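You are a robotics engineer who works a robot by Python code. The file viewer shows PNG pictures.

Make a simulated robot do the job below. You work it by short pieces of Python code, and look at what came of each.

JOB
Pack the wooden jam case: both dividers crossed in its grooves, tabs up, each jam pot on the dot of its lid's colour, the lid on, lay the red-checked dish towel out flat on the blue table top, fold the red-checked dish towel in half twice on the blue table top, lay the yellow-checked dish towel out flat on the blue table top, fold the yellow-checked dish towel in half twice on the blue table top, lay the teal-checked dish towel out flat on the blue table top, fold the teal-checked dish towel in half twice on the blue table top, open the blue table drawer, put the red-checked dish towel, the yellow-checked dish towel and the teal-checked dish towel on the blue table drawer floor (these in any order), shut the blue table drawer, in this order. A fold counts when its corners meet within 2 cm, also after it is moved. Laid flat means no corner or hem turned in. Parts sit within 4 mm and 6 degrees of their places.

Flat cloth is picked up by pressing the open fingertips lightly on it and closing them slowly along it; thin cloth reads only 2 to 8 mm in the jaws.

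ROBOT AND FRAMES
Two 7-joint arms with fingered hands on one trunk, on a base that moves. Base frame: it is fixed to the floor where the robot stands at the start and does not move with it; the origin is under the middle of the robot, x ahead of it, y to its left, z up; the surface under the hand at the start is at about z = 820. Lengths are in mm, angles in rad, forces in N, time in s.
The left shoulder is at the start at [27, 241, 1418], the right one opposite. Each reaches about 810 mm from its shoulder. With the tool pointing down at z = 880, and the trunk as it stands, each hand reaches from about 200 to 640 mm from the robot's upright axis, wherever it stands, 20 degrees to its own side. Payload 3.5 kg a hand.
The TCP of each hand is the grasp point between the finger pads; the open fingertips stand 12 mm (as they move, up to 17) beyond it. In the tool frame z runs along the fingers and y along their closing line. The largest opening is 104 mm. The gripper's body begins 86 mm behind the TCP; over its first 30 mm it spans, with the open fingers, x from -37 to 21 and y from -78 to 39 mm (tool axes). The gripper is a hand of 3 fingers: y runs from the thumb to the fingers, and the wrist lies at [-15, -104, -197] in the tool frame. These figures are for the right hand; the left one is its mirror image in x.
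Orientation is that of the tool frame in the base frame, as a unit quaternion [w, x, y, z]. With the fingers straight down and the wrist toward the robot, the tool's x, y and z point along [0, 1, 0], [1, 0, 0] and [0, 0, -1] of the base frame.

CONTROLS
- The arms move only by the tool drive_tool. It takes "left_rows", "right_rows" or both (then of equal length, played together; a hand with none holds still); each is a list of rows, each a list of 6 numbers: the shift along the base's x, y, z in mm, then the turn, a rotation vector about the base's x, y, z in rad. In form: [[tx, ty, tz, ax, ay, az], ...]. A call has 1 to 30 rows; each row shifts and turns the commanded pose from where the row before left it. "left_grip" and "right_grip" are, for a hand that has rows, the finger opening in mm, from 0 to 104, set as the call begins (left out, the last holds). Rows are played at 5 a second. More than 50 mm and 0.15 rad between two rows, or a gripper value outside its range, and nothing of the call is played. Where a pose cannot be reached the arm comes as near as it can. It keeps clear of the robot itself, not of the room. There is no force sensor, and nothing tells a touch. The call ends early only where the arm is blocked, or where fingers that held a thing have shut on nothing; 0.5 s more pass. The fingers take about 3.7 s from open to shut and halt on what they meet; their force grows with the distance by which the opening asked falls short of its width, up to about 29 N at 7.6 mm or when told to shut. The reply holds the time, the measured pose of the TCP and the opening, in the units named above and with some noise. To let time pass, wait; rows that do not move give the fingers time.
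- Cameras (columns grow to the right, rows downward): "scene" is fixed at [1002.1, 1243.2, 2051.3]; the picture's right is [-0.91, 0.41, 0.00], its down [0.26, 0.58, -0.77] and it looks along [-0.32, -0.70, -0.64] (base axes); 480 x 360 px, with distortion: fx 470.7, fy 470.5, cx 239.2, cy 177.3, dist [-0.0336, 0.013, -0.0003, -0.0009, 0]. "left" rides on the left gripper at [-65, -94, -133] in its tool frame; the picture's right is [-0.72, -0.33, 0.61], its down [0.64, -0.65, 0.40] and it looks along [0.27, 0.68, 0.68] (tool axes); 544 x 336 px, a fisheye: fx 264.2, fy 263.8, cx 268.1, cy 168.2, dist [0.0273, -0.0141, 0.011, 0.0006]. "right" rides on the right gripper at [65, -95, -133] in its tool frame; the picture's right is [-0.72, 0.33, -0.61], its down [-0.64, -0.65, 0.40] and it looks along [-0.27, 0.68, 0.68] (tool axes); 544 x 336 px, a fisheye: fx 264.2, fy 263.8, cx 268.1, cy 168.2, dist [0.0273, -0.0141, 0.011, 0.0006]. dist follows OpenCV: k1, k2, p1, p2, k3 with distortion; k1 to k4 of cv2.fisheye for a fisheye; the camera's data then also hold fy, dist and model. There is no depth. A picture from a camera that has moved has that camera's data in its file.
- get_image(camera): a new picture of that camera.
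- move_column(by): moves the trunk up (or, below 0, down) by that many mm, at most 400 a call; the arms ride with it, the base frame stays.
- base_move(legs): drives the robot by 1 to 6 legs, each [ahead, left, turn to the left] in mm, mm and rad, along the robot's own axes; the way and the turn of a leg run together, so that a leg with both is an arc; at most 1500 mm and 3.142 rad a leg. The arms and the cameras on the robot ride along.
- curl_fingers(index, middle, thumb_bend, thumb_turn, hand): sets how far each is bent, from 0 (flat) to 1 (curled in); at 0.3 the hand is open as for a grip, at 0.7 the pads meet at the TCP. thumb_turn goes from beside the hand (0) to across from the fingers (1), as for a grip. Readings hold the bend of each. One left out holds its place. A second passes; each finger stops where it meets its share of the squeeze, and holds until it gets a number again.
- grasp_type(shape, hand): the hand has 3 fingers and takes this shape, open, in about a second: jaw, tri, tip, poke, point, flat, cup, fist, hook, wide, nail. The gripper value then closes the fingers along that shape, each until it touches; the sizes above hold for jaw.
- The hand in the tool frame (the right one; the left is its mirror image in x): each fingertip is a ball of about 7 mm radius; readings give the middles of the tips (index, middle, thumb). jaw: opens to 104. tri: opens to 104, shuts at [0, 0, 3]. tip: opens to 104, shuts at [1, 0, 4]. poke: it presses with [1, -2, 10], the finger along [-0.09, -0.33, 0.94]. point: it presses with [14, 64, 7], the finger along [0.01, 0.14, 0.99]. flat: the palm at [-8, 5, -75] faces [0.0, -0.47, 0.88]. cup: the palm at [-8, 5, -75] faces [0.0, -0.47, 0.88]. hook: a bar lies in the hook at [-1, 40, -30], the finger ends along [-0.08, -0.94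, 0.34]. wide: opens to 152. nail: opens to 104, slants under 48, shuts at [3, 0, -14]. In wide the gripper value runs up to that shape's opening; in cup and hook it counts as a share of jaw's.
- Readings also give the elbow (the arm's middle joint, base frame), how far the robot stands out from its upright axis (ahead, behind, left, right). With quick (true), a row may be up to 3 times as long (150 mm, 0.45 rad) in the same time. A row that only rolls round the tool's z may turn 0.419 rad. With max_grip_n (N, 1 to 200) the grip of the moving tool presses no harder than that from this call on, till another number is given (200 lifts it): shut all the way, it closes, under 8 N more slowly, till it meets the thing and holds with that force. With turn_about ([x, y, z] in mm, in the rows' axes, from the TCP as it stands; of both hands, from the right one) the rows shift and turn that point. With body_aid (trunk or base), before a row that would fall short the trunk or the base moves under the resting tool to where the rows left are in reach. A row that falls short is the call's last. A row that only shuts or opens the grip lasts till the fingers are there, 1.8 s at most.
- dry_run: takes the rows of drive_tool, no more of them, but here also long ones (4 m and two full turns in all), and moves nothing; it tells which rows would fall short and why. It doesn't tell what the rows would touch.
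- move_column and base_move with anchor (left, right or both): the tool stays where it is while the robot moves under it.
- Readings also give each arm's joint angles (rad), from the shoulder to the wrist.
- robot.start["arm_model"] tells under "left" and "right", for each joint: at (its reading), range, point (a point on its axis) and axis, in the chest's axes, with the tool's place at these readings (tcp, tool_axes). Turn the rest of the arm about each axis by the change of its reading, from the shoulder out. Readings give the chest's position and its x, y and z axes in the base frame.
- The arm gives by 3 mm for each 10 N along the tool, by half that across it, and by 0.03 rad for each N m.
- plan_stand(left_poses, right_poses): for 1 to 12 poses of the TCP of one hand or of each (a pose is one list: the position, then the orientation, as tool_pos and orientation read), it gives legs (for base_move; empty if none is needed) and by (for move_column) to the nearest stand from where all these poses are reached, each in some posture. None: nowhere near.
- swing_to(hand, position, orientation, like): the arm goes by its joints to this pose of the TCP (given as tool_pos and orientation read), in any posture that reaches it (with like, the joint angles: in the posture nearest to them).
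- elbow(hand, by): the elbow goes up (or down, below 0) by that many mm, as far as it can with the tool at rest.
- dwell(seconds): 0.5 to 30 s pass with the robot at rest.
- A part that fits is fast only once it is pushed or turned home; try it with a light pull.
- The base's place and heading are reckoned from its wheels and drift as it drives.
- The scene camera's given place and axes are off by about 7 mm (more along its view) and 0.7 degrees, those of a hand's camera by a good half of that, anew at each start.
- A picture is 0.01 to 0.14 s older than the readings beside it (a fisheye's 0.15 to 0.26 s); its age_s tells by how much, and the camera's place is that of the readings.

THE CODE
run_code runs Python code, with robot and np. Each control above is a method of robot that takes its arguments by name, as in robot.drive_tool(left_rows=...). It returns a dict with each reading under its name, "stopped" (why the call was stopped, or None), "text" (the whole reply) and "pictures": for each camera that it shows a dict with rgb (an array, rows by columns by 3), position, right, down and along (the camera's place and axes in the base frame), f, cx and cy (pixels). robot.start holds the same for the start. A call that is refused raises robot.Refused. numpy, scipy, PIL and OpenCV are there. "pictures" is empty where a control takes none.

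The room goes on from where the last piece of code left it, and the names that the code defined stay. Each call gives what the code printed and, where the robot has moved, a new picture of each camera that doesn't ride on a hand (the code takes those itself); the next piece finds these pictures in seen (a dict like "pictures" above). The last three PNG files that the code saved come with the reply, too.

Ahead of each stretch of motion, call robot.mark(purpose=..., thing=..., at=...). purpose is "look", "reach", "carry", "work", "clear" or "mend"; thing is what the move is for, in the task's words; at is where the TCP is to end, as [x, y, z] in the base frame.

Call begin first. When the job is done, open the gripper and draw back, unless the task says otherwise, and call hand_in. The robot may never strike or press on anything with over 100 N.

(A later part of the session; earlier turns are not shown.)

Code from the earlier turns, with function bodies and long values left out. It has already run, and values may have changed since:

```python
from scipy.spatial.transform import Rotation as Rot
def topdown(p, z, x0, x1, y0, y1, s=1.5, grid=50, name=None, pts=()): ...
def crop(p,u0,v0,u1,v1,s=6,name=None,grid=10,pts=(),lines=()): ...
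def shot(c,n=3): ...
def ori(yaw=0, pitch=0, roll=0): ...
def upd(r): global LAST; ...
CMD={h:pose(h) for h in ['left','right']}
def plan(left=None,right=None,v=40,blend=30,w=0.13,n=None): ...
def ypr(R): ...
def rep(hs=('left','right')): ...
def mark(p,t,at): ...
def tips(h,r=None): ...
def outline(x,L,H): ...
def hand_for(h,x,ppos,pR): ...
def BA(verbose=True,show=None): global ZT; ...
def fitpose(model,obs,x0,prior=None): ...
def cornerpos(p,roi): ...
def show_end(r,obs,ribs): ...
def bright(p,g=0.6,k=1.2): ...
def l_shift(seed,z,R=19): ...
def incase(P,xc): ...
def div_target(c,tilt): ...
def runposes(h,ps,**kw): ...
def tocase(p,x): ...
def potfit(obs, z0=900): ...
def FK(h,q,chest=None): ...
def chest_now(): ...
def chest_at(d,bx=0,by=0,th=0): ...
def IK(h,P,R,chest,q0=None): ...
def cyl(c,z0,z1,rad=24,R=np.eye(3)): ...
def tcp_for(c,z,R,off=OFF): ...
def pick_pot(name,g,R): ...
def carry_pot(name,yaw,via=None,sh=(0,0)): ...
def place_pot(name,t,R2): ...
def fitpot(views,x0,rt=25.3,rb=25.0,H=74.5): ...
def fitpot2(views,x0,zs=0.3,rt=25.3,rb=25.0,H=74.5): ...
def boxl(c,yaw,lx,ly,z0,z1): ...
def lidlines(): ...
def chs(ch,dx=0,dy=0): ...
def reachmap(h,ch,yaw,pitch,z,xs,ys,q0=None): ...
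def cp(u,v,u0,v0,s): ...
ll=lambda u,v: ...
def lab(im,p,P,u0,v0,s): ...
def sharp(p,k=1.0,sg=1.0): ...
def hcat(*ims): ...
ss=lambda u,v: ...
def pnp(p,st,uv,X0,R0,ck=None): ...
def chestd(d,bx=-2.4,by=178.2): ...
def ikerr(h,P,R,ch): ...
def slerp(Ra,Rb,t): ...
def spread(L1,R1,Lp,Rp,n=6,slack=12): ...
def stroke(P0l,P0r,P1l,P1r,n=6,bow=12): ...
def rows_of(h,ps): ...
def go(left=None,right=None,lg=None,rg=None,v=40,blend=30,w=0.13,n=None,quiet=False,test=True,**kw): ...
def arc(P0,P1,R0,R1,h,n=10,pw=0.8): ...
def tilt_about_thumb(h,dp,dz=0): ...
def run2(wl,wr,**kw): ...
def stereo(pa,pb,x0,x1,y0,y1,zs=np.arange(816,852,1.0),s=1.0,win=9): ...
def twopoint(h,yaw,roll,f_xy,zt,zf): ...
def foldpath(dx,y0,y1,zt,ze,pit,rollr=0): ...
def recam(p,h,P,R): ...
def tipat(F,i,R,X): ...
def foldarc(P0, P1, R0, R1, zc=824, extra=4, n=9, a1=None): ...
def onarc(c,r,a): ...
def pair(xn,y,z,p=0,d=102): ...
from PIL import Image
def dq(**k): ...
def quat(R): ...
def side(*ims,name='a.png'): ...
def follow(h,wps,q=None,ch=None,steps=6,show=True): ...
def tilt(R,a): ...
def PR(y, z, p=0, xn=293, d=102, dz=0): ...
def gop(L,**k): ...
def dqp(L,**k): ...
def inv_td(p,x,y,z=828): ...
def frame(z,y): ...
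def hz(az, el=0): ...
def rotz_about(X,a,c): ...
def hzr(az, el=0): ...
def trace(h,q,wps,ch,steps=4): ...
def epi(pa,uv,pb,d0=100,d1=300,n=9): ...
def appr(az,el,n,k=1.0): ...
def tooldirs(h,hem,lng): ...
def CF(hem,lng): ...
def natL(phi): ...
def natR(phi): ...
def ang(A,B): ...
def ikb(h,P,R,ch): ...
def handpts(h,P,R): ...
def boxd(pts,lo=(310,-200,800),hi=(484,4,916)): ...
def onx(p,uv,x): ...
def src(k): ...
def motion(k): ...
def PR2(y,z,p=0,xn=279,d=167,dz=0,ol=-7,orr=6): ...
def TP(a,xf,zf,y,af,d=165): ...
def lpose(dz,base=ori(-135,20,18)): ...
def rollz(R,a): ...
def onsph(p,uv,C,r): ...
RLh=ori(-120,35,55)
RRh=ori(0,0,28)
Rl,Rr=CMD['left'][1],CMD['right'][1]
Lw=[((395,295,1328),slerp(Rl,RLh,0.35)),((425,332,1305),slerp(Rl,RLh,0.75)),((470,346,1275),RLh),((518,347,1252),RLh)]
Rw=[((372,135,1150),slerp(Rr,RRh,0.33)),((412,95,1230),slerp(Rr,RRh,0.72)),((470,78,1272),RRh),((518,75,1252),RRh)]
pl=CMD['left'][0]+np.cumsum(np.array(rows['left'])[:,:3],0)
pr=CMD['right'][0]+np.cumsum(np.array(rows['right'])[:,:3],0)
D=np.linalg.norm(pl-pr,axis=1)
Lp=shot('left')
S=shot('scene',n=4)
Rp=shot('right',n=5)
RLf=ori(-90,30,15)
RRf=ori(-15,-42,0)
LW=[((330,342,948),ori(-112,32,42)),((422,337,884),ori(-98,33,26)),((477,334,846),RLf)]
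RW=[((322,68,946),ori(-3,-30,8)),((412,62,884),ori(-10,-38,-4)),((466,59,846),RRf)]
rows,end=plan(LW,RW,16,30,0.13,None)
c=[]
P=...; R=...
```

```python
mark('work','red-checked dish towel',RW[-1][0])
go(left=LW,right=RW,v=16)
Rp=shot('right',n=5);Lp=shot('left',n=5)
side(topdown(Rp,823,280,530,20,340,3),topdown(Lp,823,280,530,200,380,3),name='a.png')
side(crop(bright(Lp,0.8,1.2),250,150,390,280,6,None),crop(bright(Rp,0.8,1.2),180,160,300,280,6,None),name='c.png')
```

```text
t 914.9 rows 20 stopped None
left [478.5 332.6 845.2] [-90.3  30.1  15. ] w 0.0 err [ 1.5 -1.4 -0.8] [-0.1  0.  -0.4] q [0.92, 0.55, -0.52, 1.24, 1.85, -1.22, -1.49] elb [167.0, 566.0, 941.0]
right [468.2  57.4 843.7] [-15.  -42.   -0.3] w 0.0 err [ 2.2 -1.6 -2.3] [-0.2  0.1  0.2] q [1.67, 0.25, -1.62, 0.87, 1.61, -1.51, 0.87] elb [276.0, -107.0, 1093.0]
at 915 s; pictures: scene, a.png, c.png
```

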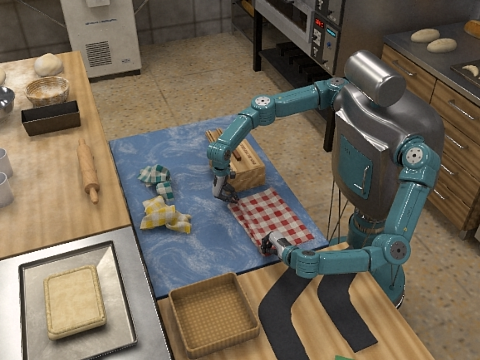

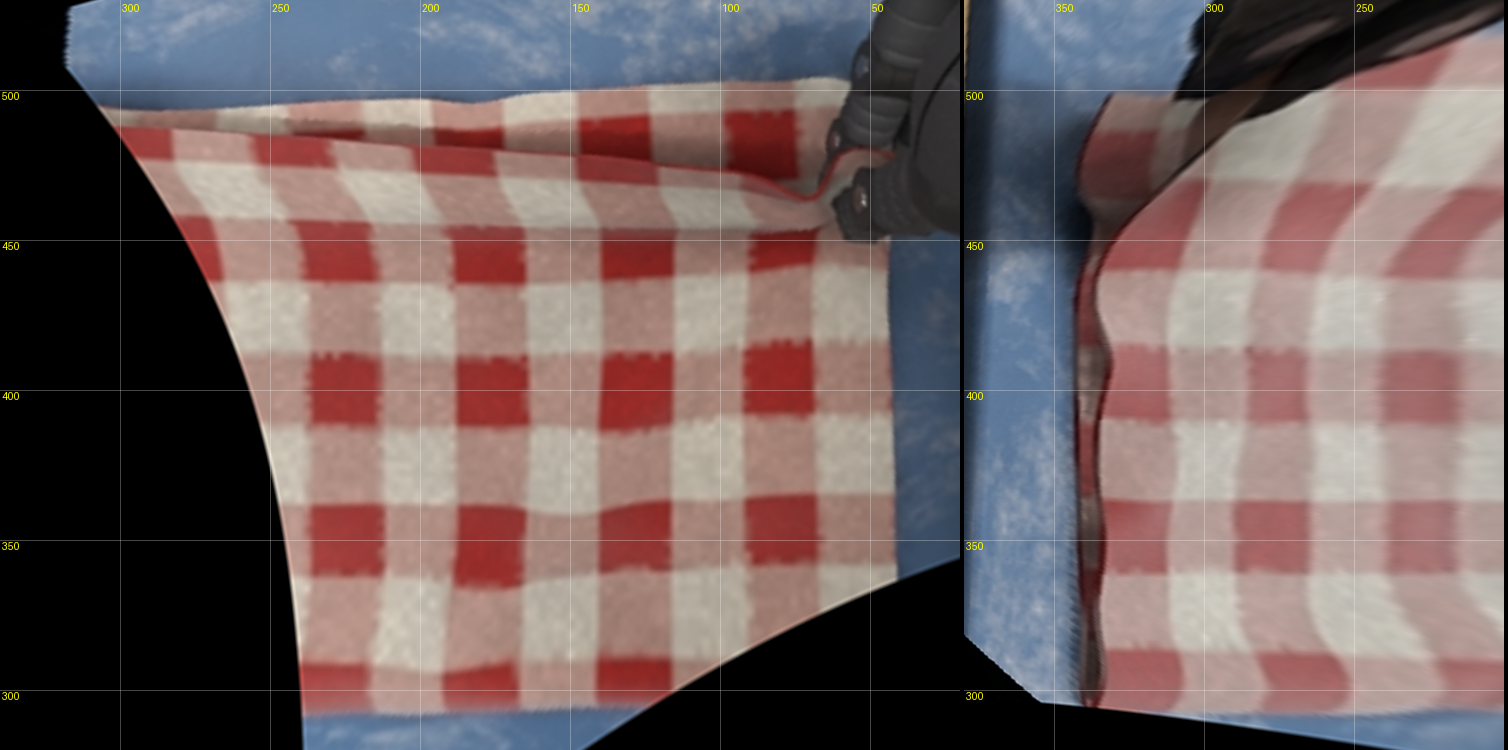

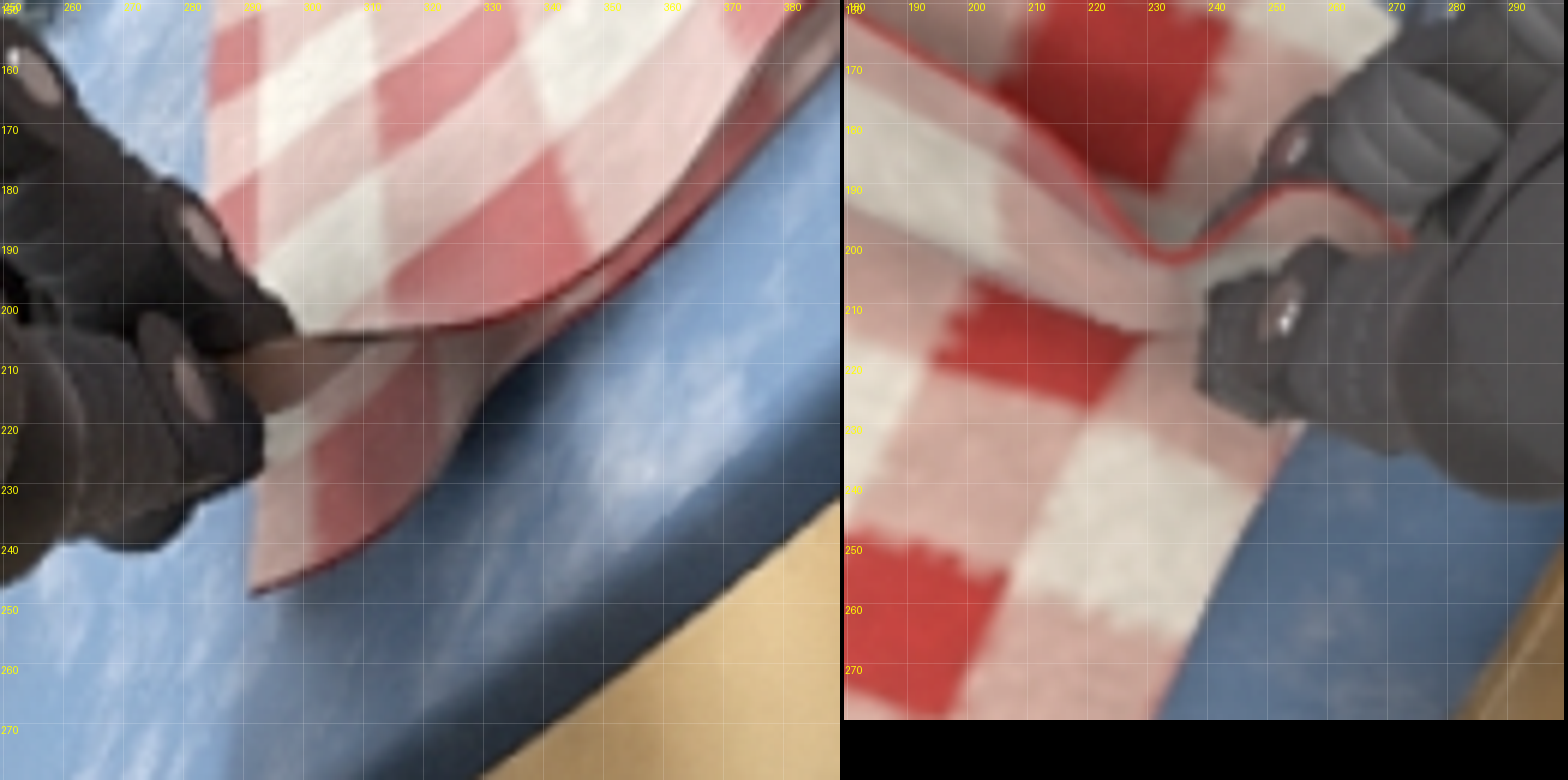

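```python
mark('work','red-checked dish towel',[471,64,838])
go(left=[((481,339,838),RLf)],right=[((471,64,838),RRf)],v=4,quiet=True)
Rp=shot('right',n=3);Lp=shot('left',n=3)
side(topdown(Rp,823,280,530,20,340,3),topdown(Lp,823,280,530,200,380,3),name='c.png')
mark('clear','red-checked dish towel',[490,70,925])
go(left=[((481,339,841),RLf)],right=[((471,64,843),RRf)],n=5,lg=18,rg=18,quiet=True)
PL=np.array([481,339,841.]);PRr=np.array([471,64,843.])
go(left=[(PL-22*RLf[:,2]+[3,3,-2],RLf),((480,345,915),ori(-88,22,8))],right=[(PRr-30*RRf[:,2]+[0,0,0],RRf),((495,72,925),ori(-10,-32,0))],v=12,blend=8)
Rp=shot('right',n=5);Lp=shot('left',n=5)
side(topdown(Rp,823,270,530,20,360,3),topdown(Lp,823,270,530,170,380,3),name='a.png')
crop(Lp,250,0,544,300,4,'b.png')
```

```text
t 920.9 rows 10 stopped None
left [481.8 344.4 913.7] [-87.9  21.9   8.1] w 17.0 err [ 1.8 -0.6 -1.3] [ 0.1 -0.1  0.1] q [1.13, 0.58, -0.6, 1.27, 1.77, -1.36, -1.2] elb [198.0, 573.0, 989.0]
right [498.2  70.3 923.4] [ -9.8 -32.1  -0. ] w 20.2 err [ 3.2 -1.7 -1.6] [-0.   0.1  0.2] q [1.83, 0.23, -1.63, 0.91, 1.58, -1.52, 0.85] elb [277.0, -101.0, 1143.0]
at 921 s; pictures: scene, c.png, a.png, b.png
```

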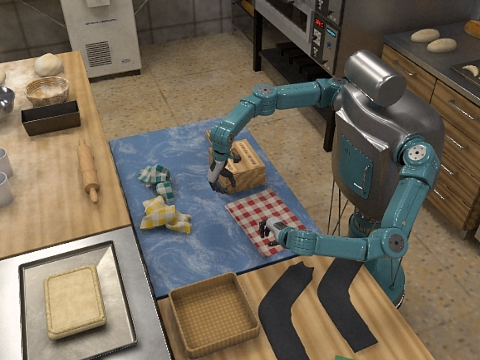

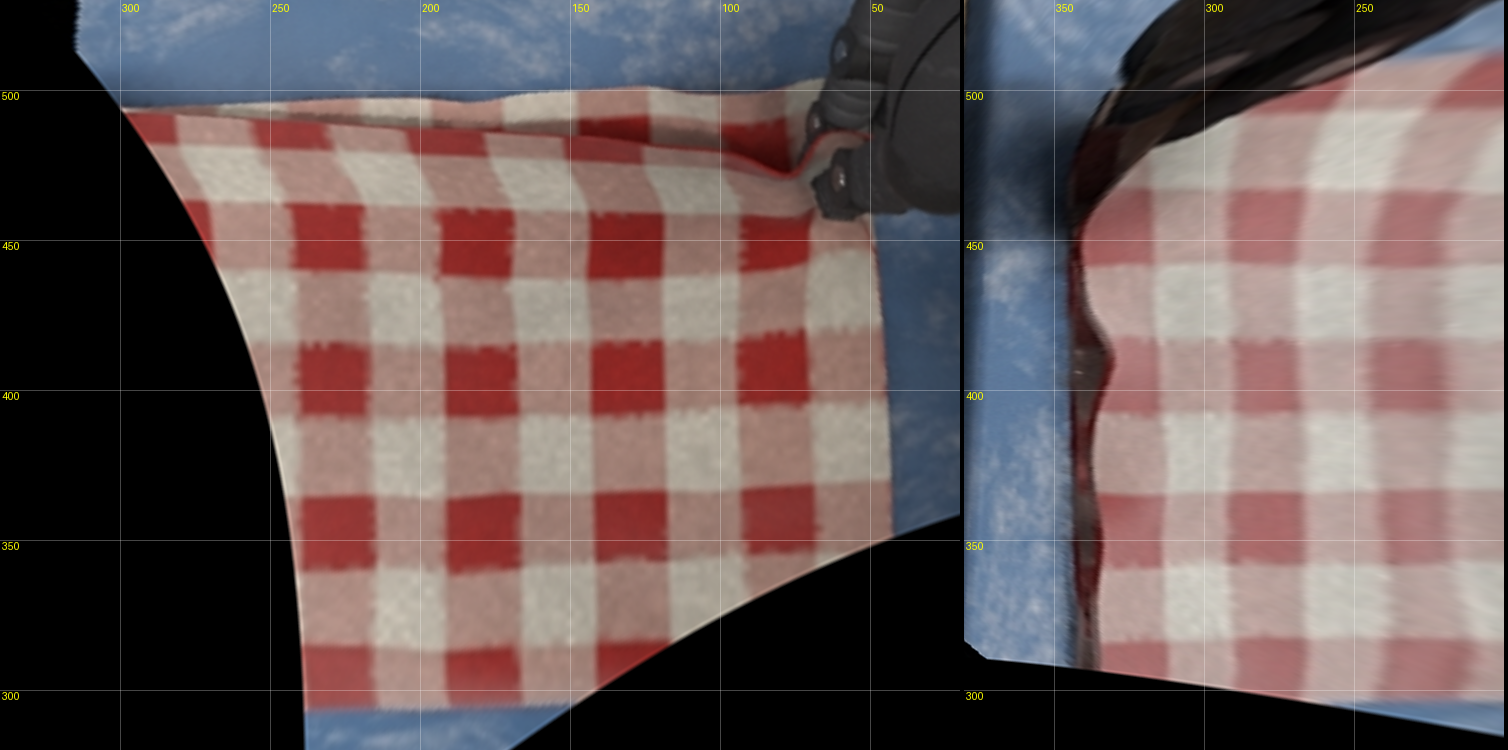

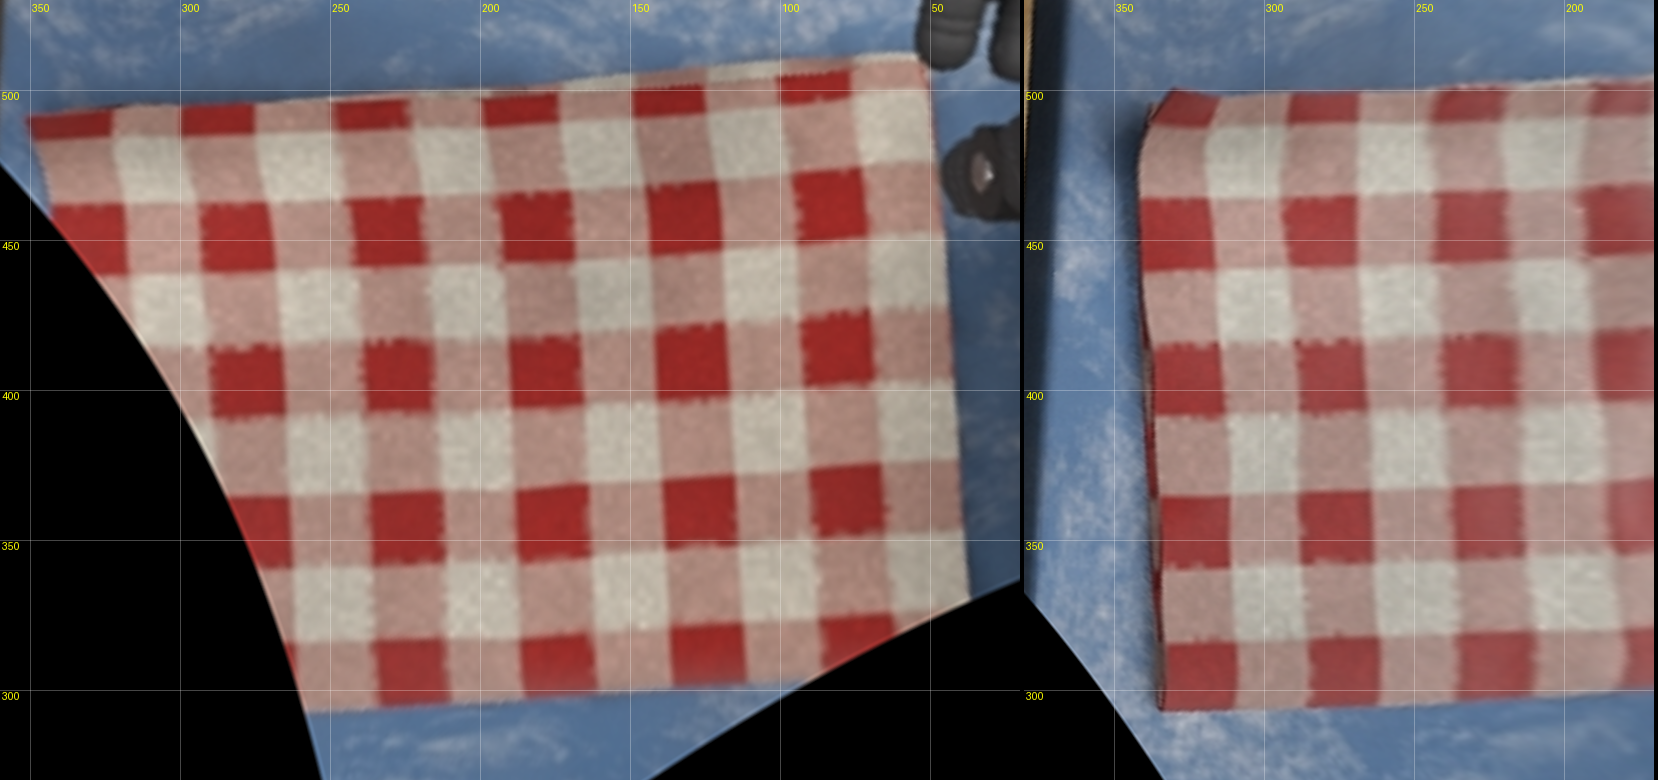

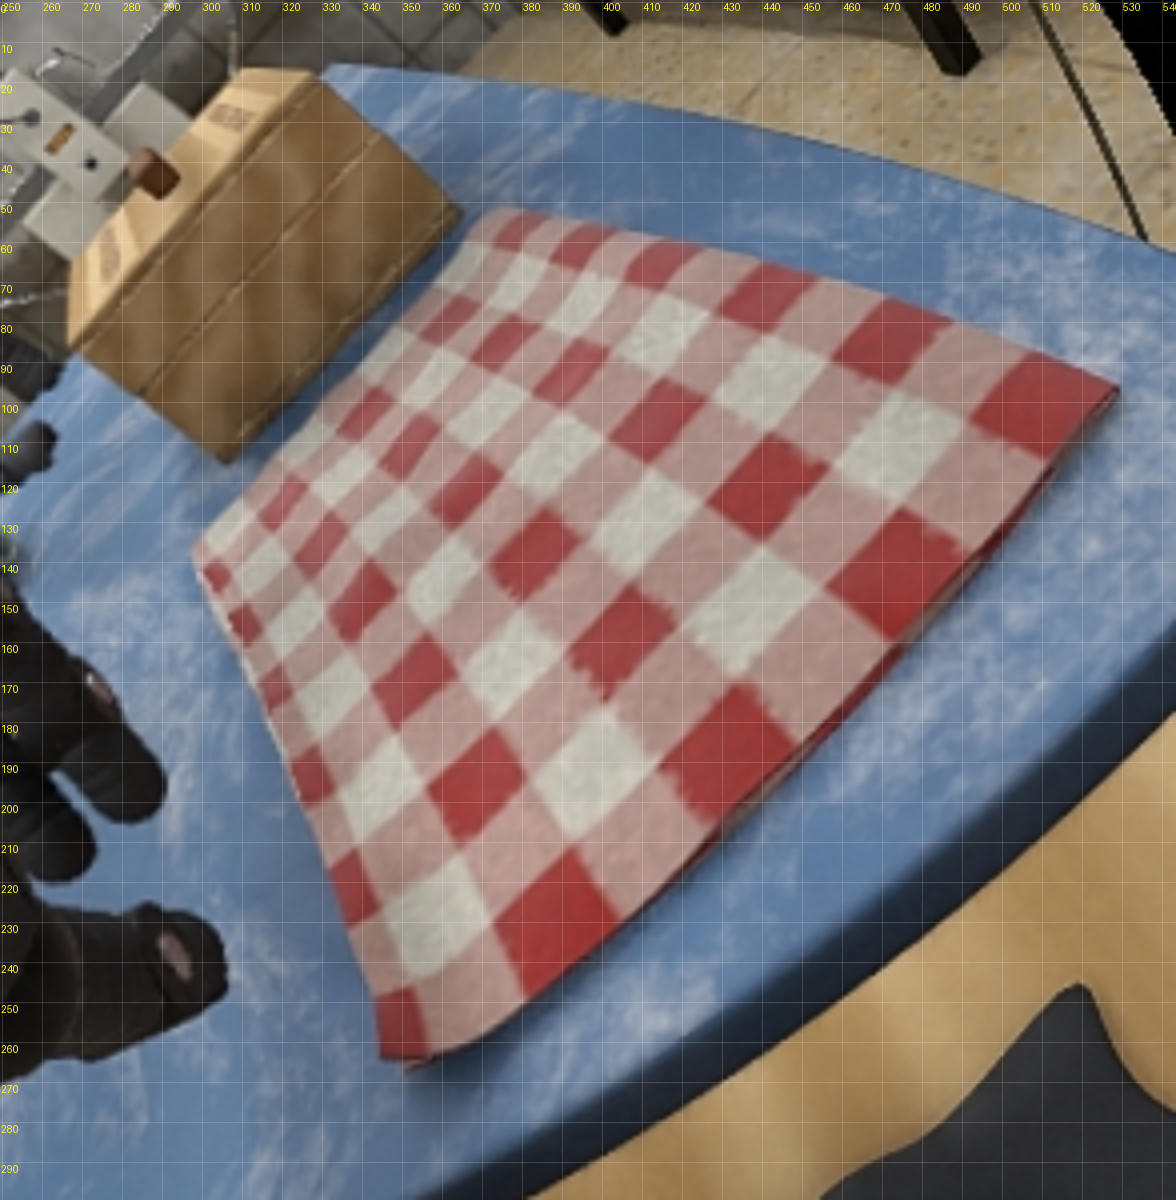

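```python
C0=np.array([400.5,192.]); C1=np.array([368.,190.]); TH=83.8
aL=np.array([-65.,85.]); aR=np.array([65.,-85.])
def rot2(v,a): 
    a=np.radians(a); return np.array([v[0]*np.cos(a)-v[1]*np.sin(a),v[0]*np.sin(a)+v[1]*np.cos(a)])
def slidepose(s,z=834):
    C=C0+(C1-C0)*s**3; a=TH*s
    return (np.r_[C+rot2(aL,a),z],ori(-80+a,0,0)),(np.r_[C+rot2(aR,a),z],ori(5+a,0,0))
SL=[slidepose(s) for s in np.linspace(0,1,13)]
l0,r0=slidepose(0,880)
pre=[(l0,r0),slidepose(0,850),SL[0]]
print(dq(left=[a for a,b in pre+SL[1:]],right=[b for a,b in pre+SL[1:]],v=45))
print([round(np.linalg.norm(handpts('left',*l)[:,None]-handpts('right',*r)[None],axis=2).min()) for l,r in SL],[round(boxd(handpts('right',*r))) for l,r in SL])
follow('left',[a for a,b in pre+SL[3::3]]); follow('right',[b for a,b in pre+SL[3::3]])
```

```text
every row is in reach
[61, 61, 61, 61, 61, 61, 61, 61, 61, 61, 61, 61, 61] [59, 59, 61, 65, 70, 77, 86, 96, 108, 118, 125, 131, 133]
   [335.5 277.  880. ] [ 1.05  0.66 -0.82  2.    1.36 -1.39 -0.34] 0.0 [175. 590. 974.]
   [335.5 277.  850. ] [ 0.99  0.67 -0.85  1.98  1.32 -1.33 -0.39] 0.0 [165. 591. 962.]
   [335.5 277.  834. ] [ 0.96  0.67 -0.86  1.96  1.29 -1.3  -0.42] 0.0 [160. 590. 957.]
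   [308.9  248.11 834.  ] [ 0.86  0.62 -0.88  2.19  0.9  -1.35  0.14] 0.0 [148. 578. 933.]
   [291.29 211.61 834.  ] [ 0.81  0.43 -0.97  2.29  0.49 -1.6   0.59] 0.0 [150. 526. 901.]
   [281.49 172.11 834.  ] [ 0.79  0.19 -1.09  2.23  0.14 -1.88  0.92] 0.0 [153. 452. 882.]
   [276.48 134.56 834.  ] [ 1.32  0.06 -1.57  2.04  0.52 -1.98  1.82] 0.0 [247. 409. 993.]
   [465.5 107.  880. ] [ 1.79  0.48 -1.76  1.76  0.91 -1.21  1.38] 0.0 [ 259. -173. 1126.]
   [465.5 107.  850. ] [ 1.74  0.46 -1.79  1.74  0.85 -1.17  1.41] 0.0 [ 260. -170. 1110.]
   [465.5 107.  834. ] [ 1.71  0.46 -1.8   1.72  0.82 -1.15  1.42] 0.0 [ 260. -168. 1101.]
   [491.09 135.83 834.  ] [ 1.72  0.41 -1.81  1.54  1.   -0.86  0.94] 0.0 [ 265. -155. 1104.]
   [501.58 171.89 834.  ] [ 1.69  0.32 -1.76  1.31  1.38 -0.71  0.28] 0.0 [ 272. -128. 1095.]
   [492.08 210.21 834.  ] [ 1.6   0.2  -1.62  1.09  1.69 -0.81 -0.38] 0.0 [ 275.  -91. 1074.]
   [459.52 245.44 834.  ] [ 1.56  0.08 -1.52  0.95  1.84 -1.   -0.83] 0.0 [ 274.  -54. 1063.]
at 921 s; pictures: scene
```

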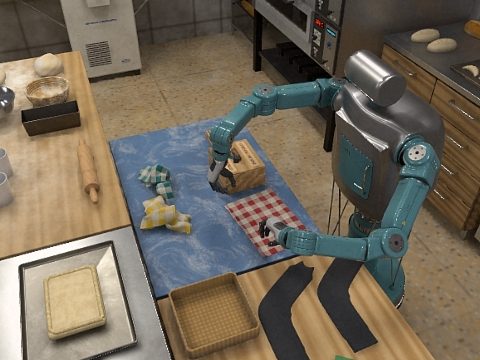

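```python
def slidepose(s,z=834):
    C=C0+(C1-C0)*s**3; a=TH*s
    return (np.r_[C+rot2(aL,a),z],ori(-105+a,0,0)),(np.r_[C+rot2(aR,a),z],ori(5+a,0,0))
SL=[slidepose(s) for s in np.linspace(0,1,13)]
pre=[slidepose(0,880),slidepose(0,846)]
print(min(round(np.linalg.norm(handpts('left',*l)[:,None]-handpts('right',*r)[None],axis=2).min()) for l,r in SL))
print(dq(left=[a for a,b in pre+SL],right=[b for a,b in pre+SL],v=45))
mark('reach','red-checked dish towel',SL[0][1][0])
gop(pre,v=24,blend=15,quiet=True)
gop([SL[0]],v=6); print(np.round(tips('left'),1),np.round(tips('right'),1))
mark('work','red-checked dish towel',SL[-1][1][0])
gop(SL[1:5],v=8,w=0.07,blend=3)
S=shot('scene',n=4);Rp=shot('right',n=4);Lp=shot('left',n=4)
crop(Rp,0,0,544,336,3,'c.png');crop(Lp,0,0,544,336,3,'b.png');topdown(S,823,200,600,-20,400,2,name='a.png')
```

```text
45
every row is in reach
t 924.6 rows 4 stopped None
left [337.1 276.2 833.5] [-105.2    0.1    0. ] w 17.0 err [ 1.6 -0.8 -0.5] [-0.1  0.  -0.2] q [1.07, 0.58, -0.91, 1.75, 1.54, -1.46, -0.9] elb [189.0, 568.0, 966.0]
right [468.8 105.2 832.9] [ 4.8 -0.3 -0.2] w 18.3 err [ 3.3 -1.8 -1.1] [-0.3  0.2 -0.2] q [1.74, 0.45, -1.83, 1.71, 0.84, -1.13, 1.43] elb [262.0, -166.0, 1106.0]
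[[327.5 262.2 829.1]
 [343.7 258.  829.8]
 [342.  292.3 830.4]] [[481.4 111.1 829.8]
 [483.9  95.1 829.9]
 [456.6 105.7 831.1]]
t 927.1 rows 9 stopped None
left [303.9 235.7 833.3] [-77.3   0.1  -0.2] w 19.3 err [ 1.8 -0.9 -0.7] [-0.1  0.2 -0.2] q [0.94, 0.6, -0.93, 2.08, 1.14, -1.3, -0.2] elb [164.0, 573.0, 945.0]
right [499.9 145.5 833.1] [32.7  0.2 -0.1] w 18.9 err [ 3.4 -1.8 -0.9] [-0.  -0.3 -0.3] q [1.74, 0.38, -1.84, 1.45, 1.13, -0.75, 0.75] elb [268.0, -145.0, 1108.0]
at 927 s; pictures: scene, c.png, b.png, a.png
```

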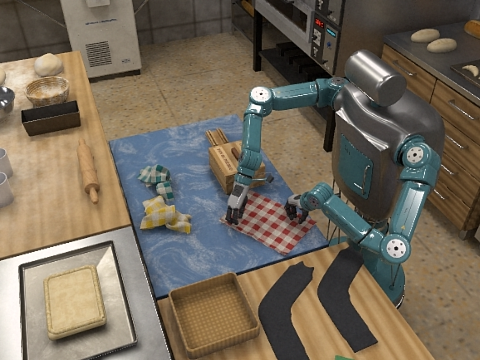

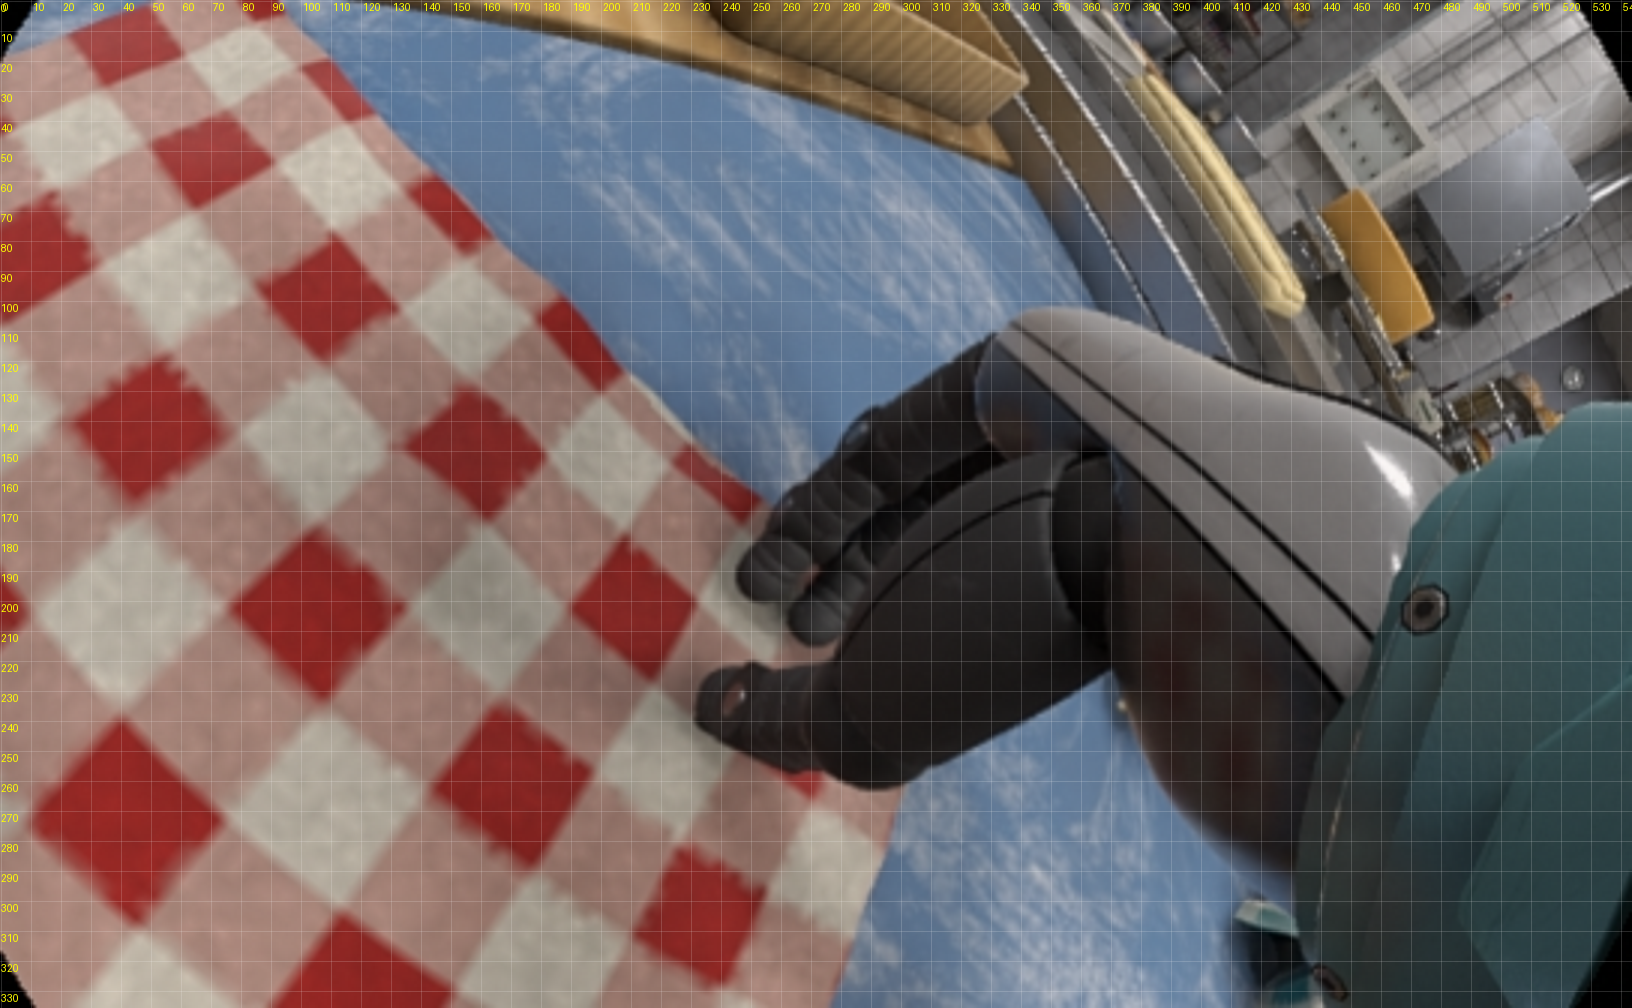

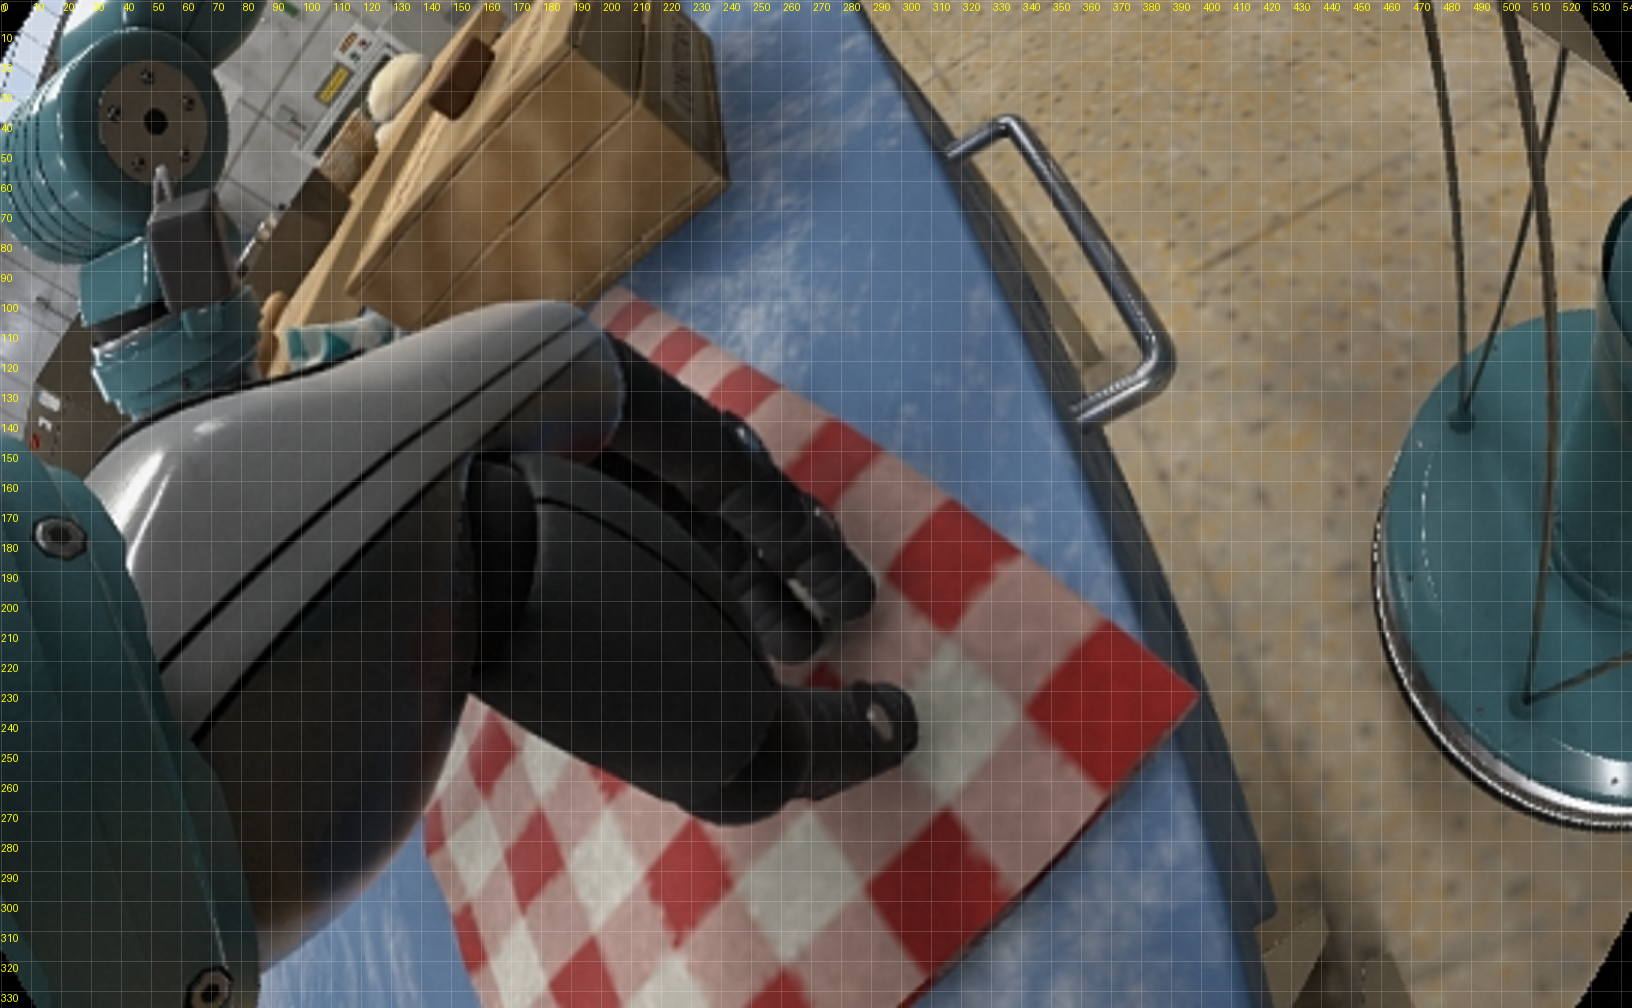

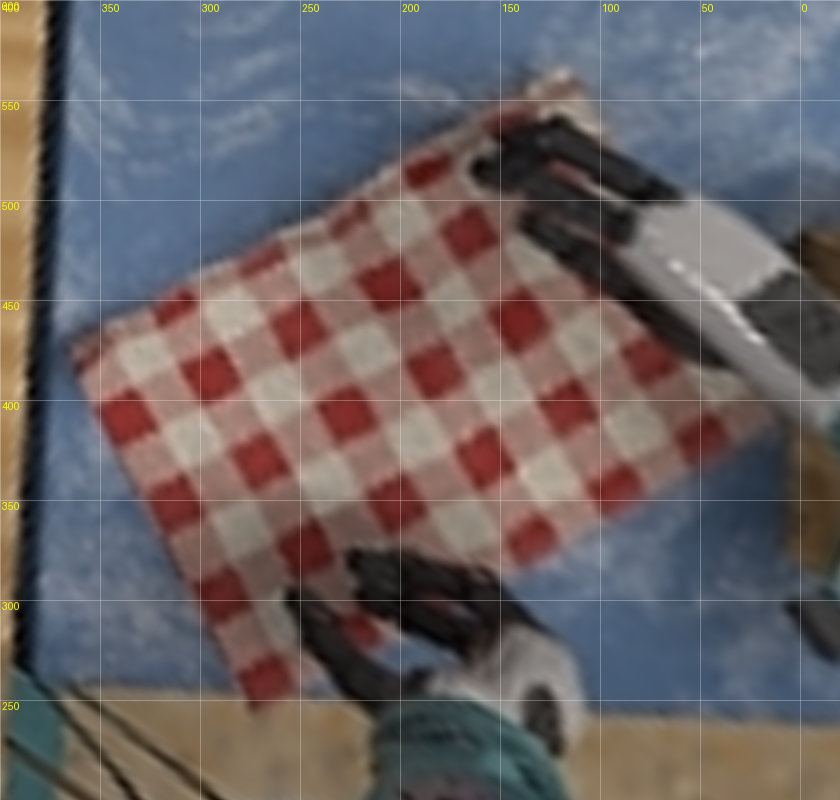

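```python
rep()
for i,(l,r) in enumerate(SL):
    print(i,np.round(l[0],1),np.round(r[0],1))
```

```text
left [303.9 235.7 833.3] [-77.3   0.1  -0.2] w 19.3 err [ 1.8 -0.9 -0.7] [-0.1  0.2 -0.2] q [0.94, 0.6, -0.93, 2.08, 1.14, -1.3, -0.2] elb [164.0, 573.0, 945.0]
right [499.9 145.5 833.1] [32.7  0.2 -0.1] w 18.9 err [ 3.4 -1.8 -0.9] [-0.  -0.3 -0.3] q [1.74, 0.38, -1.84, 1.45, 1.13, -0.75, 0.75] elb [268.0, -145.0, 1108.0]
0 [335.5 277.  834. ] [465.5 107.  834. ]
1 [325.6 268.5 834. ] [475.3 115.5 834. ]
2 [316.8 258.8 834. ] [483.9 125.2 834. ]
3 [308.9 248.1 834. ] [491.1 135.8 834. ]
4 [302.1 236.6 834. ] [496.5 147.3 834. ]
5 [296.2 224.3 834. ] [500.1 159.4 834. ]
6 [291.3 211.6 834. ] [501.6 171.9 834. ]
7 [287.3 198.5 834. ] [500.8 184.7 834. ]
8 [284.  185.3 834. ] [497.7 197.5 834. ]
9 [281.5 172.1 834. ] [492.1 210.2 834. ]
10 [279.5 159.1 834. ] [483.9 222.6 834. ]
11 [277.9 146.6 834. ] [473.1 234.4 834. ]
12 [276.5 134.6 834. ] [459.5 245.4 834. ]
at 927 s; pictures: none, as the robot has not moved
```

```python
mark('work','red-checked dish towel',[276,135,834])
gop(SL[5:],v=8,w=0.07,blend=3)
S=shot('scene');Lp=shot('left');Rp=shot('right')
a=topdown(S,820,180,620,0,400,2,name='a.png')
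side(Image.fromarray(Lp['rgb']),Image.fromarray(Rp['rgb']),name='b.png')
```

```text
t 931.0 rows 17 stopped None
left [278.  134.3 833.5] [-21.3  -0.1  -0.3] w 18.3 err [ 1.5 -0.3 -0.5] [-0.3  0.2 -0.1] q [0.84, 0.11, -1.15, 2.14, 0.17, -1.85, 0.92] elb [166.0, 427.0, 889.0]
right [462.8 243.8 833. ] [89.1 -0.1 -0.2] w 19.9 err [ 3.3 -1.6 -1. ] [-0.1 -0.2  0.3] q [1.58, 0.07, -1.57, 0.92, 1.9, -0.98, -0.86] elb [275.0, -52.0, 1068.0]
at 931 s; pictures: scene, a.png, b.png
```

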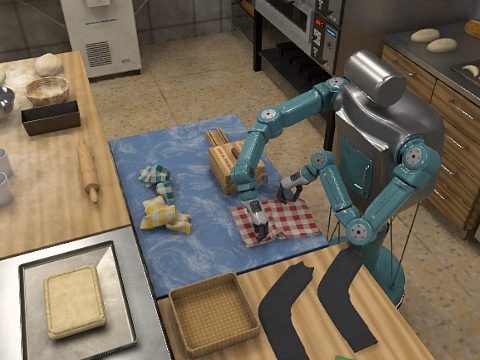

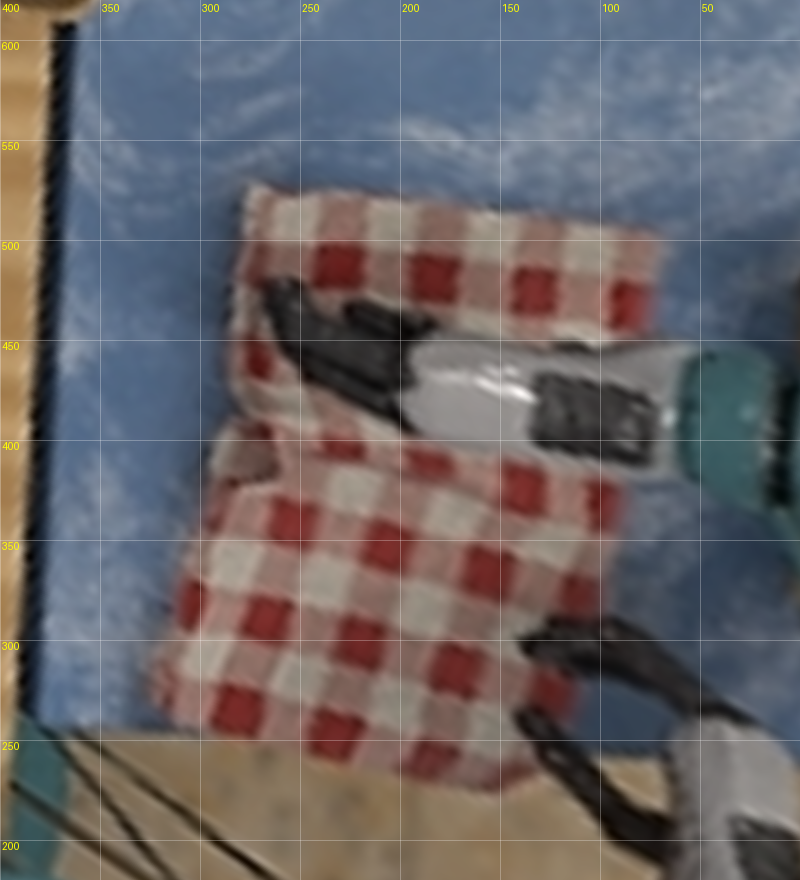

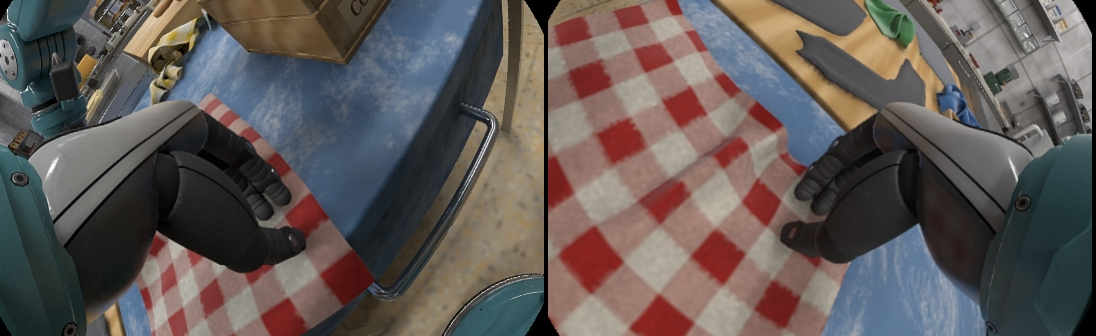

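```python
a=topdown(Lp,821,190,560,40,360,2,pts=tips('left'))
b=topdown(Rp,821,190,560,40,360,2,pts=tips('right'))
side(a,b,name='a.png')
crop(S,215,185,335,260,8,'b.png')
print(tips('left'),tips('right'))
```

```text
[[290.85 123.24 829.11]
 [296.74 138.87 829.71]
 [262.24 139.58 830.33]] [[456.76 258.89 828.65]
 [473.86 259.02 829.01]
 [462.24 226.7  830.33]]
at 931 s; pictures: a.png, b.png
```

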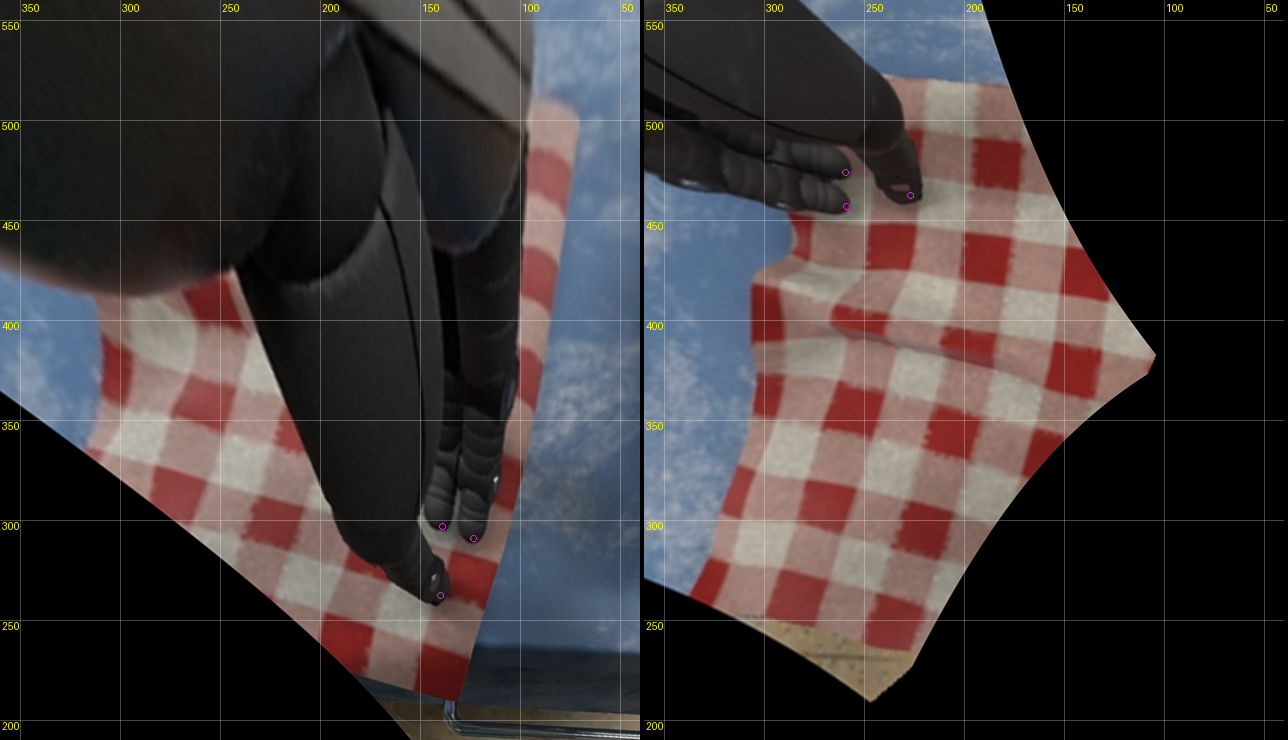

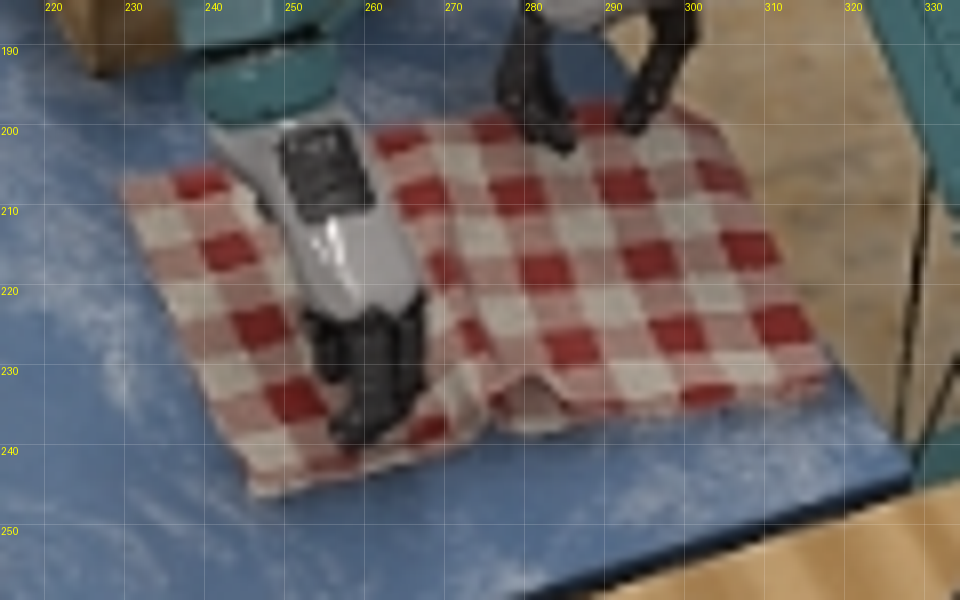

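```python
mark('work','red-checked dish towel',[269,112,833])
go(left=[(np.array([276.3,134,833.]),ori(-21,0,0)),(np.array([272,123,832.8]),ori(-15,0,0)),(np.array([269,112,832.8]),ori(-9,0,0))],v=5,w=0.05,blend=2)
S=shot('scene');Lp=shot('left');Rp=shot('right')
a=topdown(Lp,821,190,560,40,360,2,pts=tips('left'))
b=topdown(Rp,821,190,560,40,360,2,pts=tips('right'))
side(a,b,name='a.png')
crop(S,215,185,335,260,8,'b.png')
```

```text
t 932.8 rows 7 stopped None
left [270.6 111.2 833. ] [-9.1  0.1 -0.2] w 18.7 err [ 1.6 -0.8  0.2] [-0.2 -0.1 -0.1] q [0.86, -0.02, -1.23, 2.05, 0.04, -1.98, 1.12] elb [167.0, 386.0, 891.0]
at 933 s; pictures: scene, a.png, b.png
```

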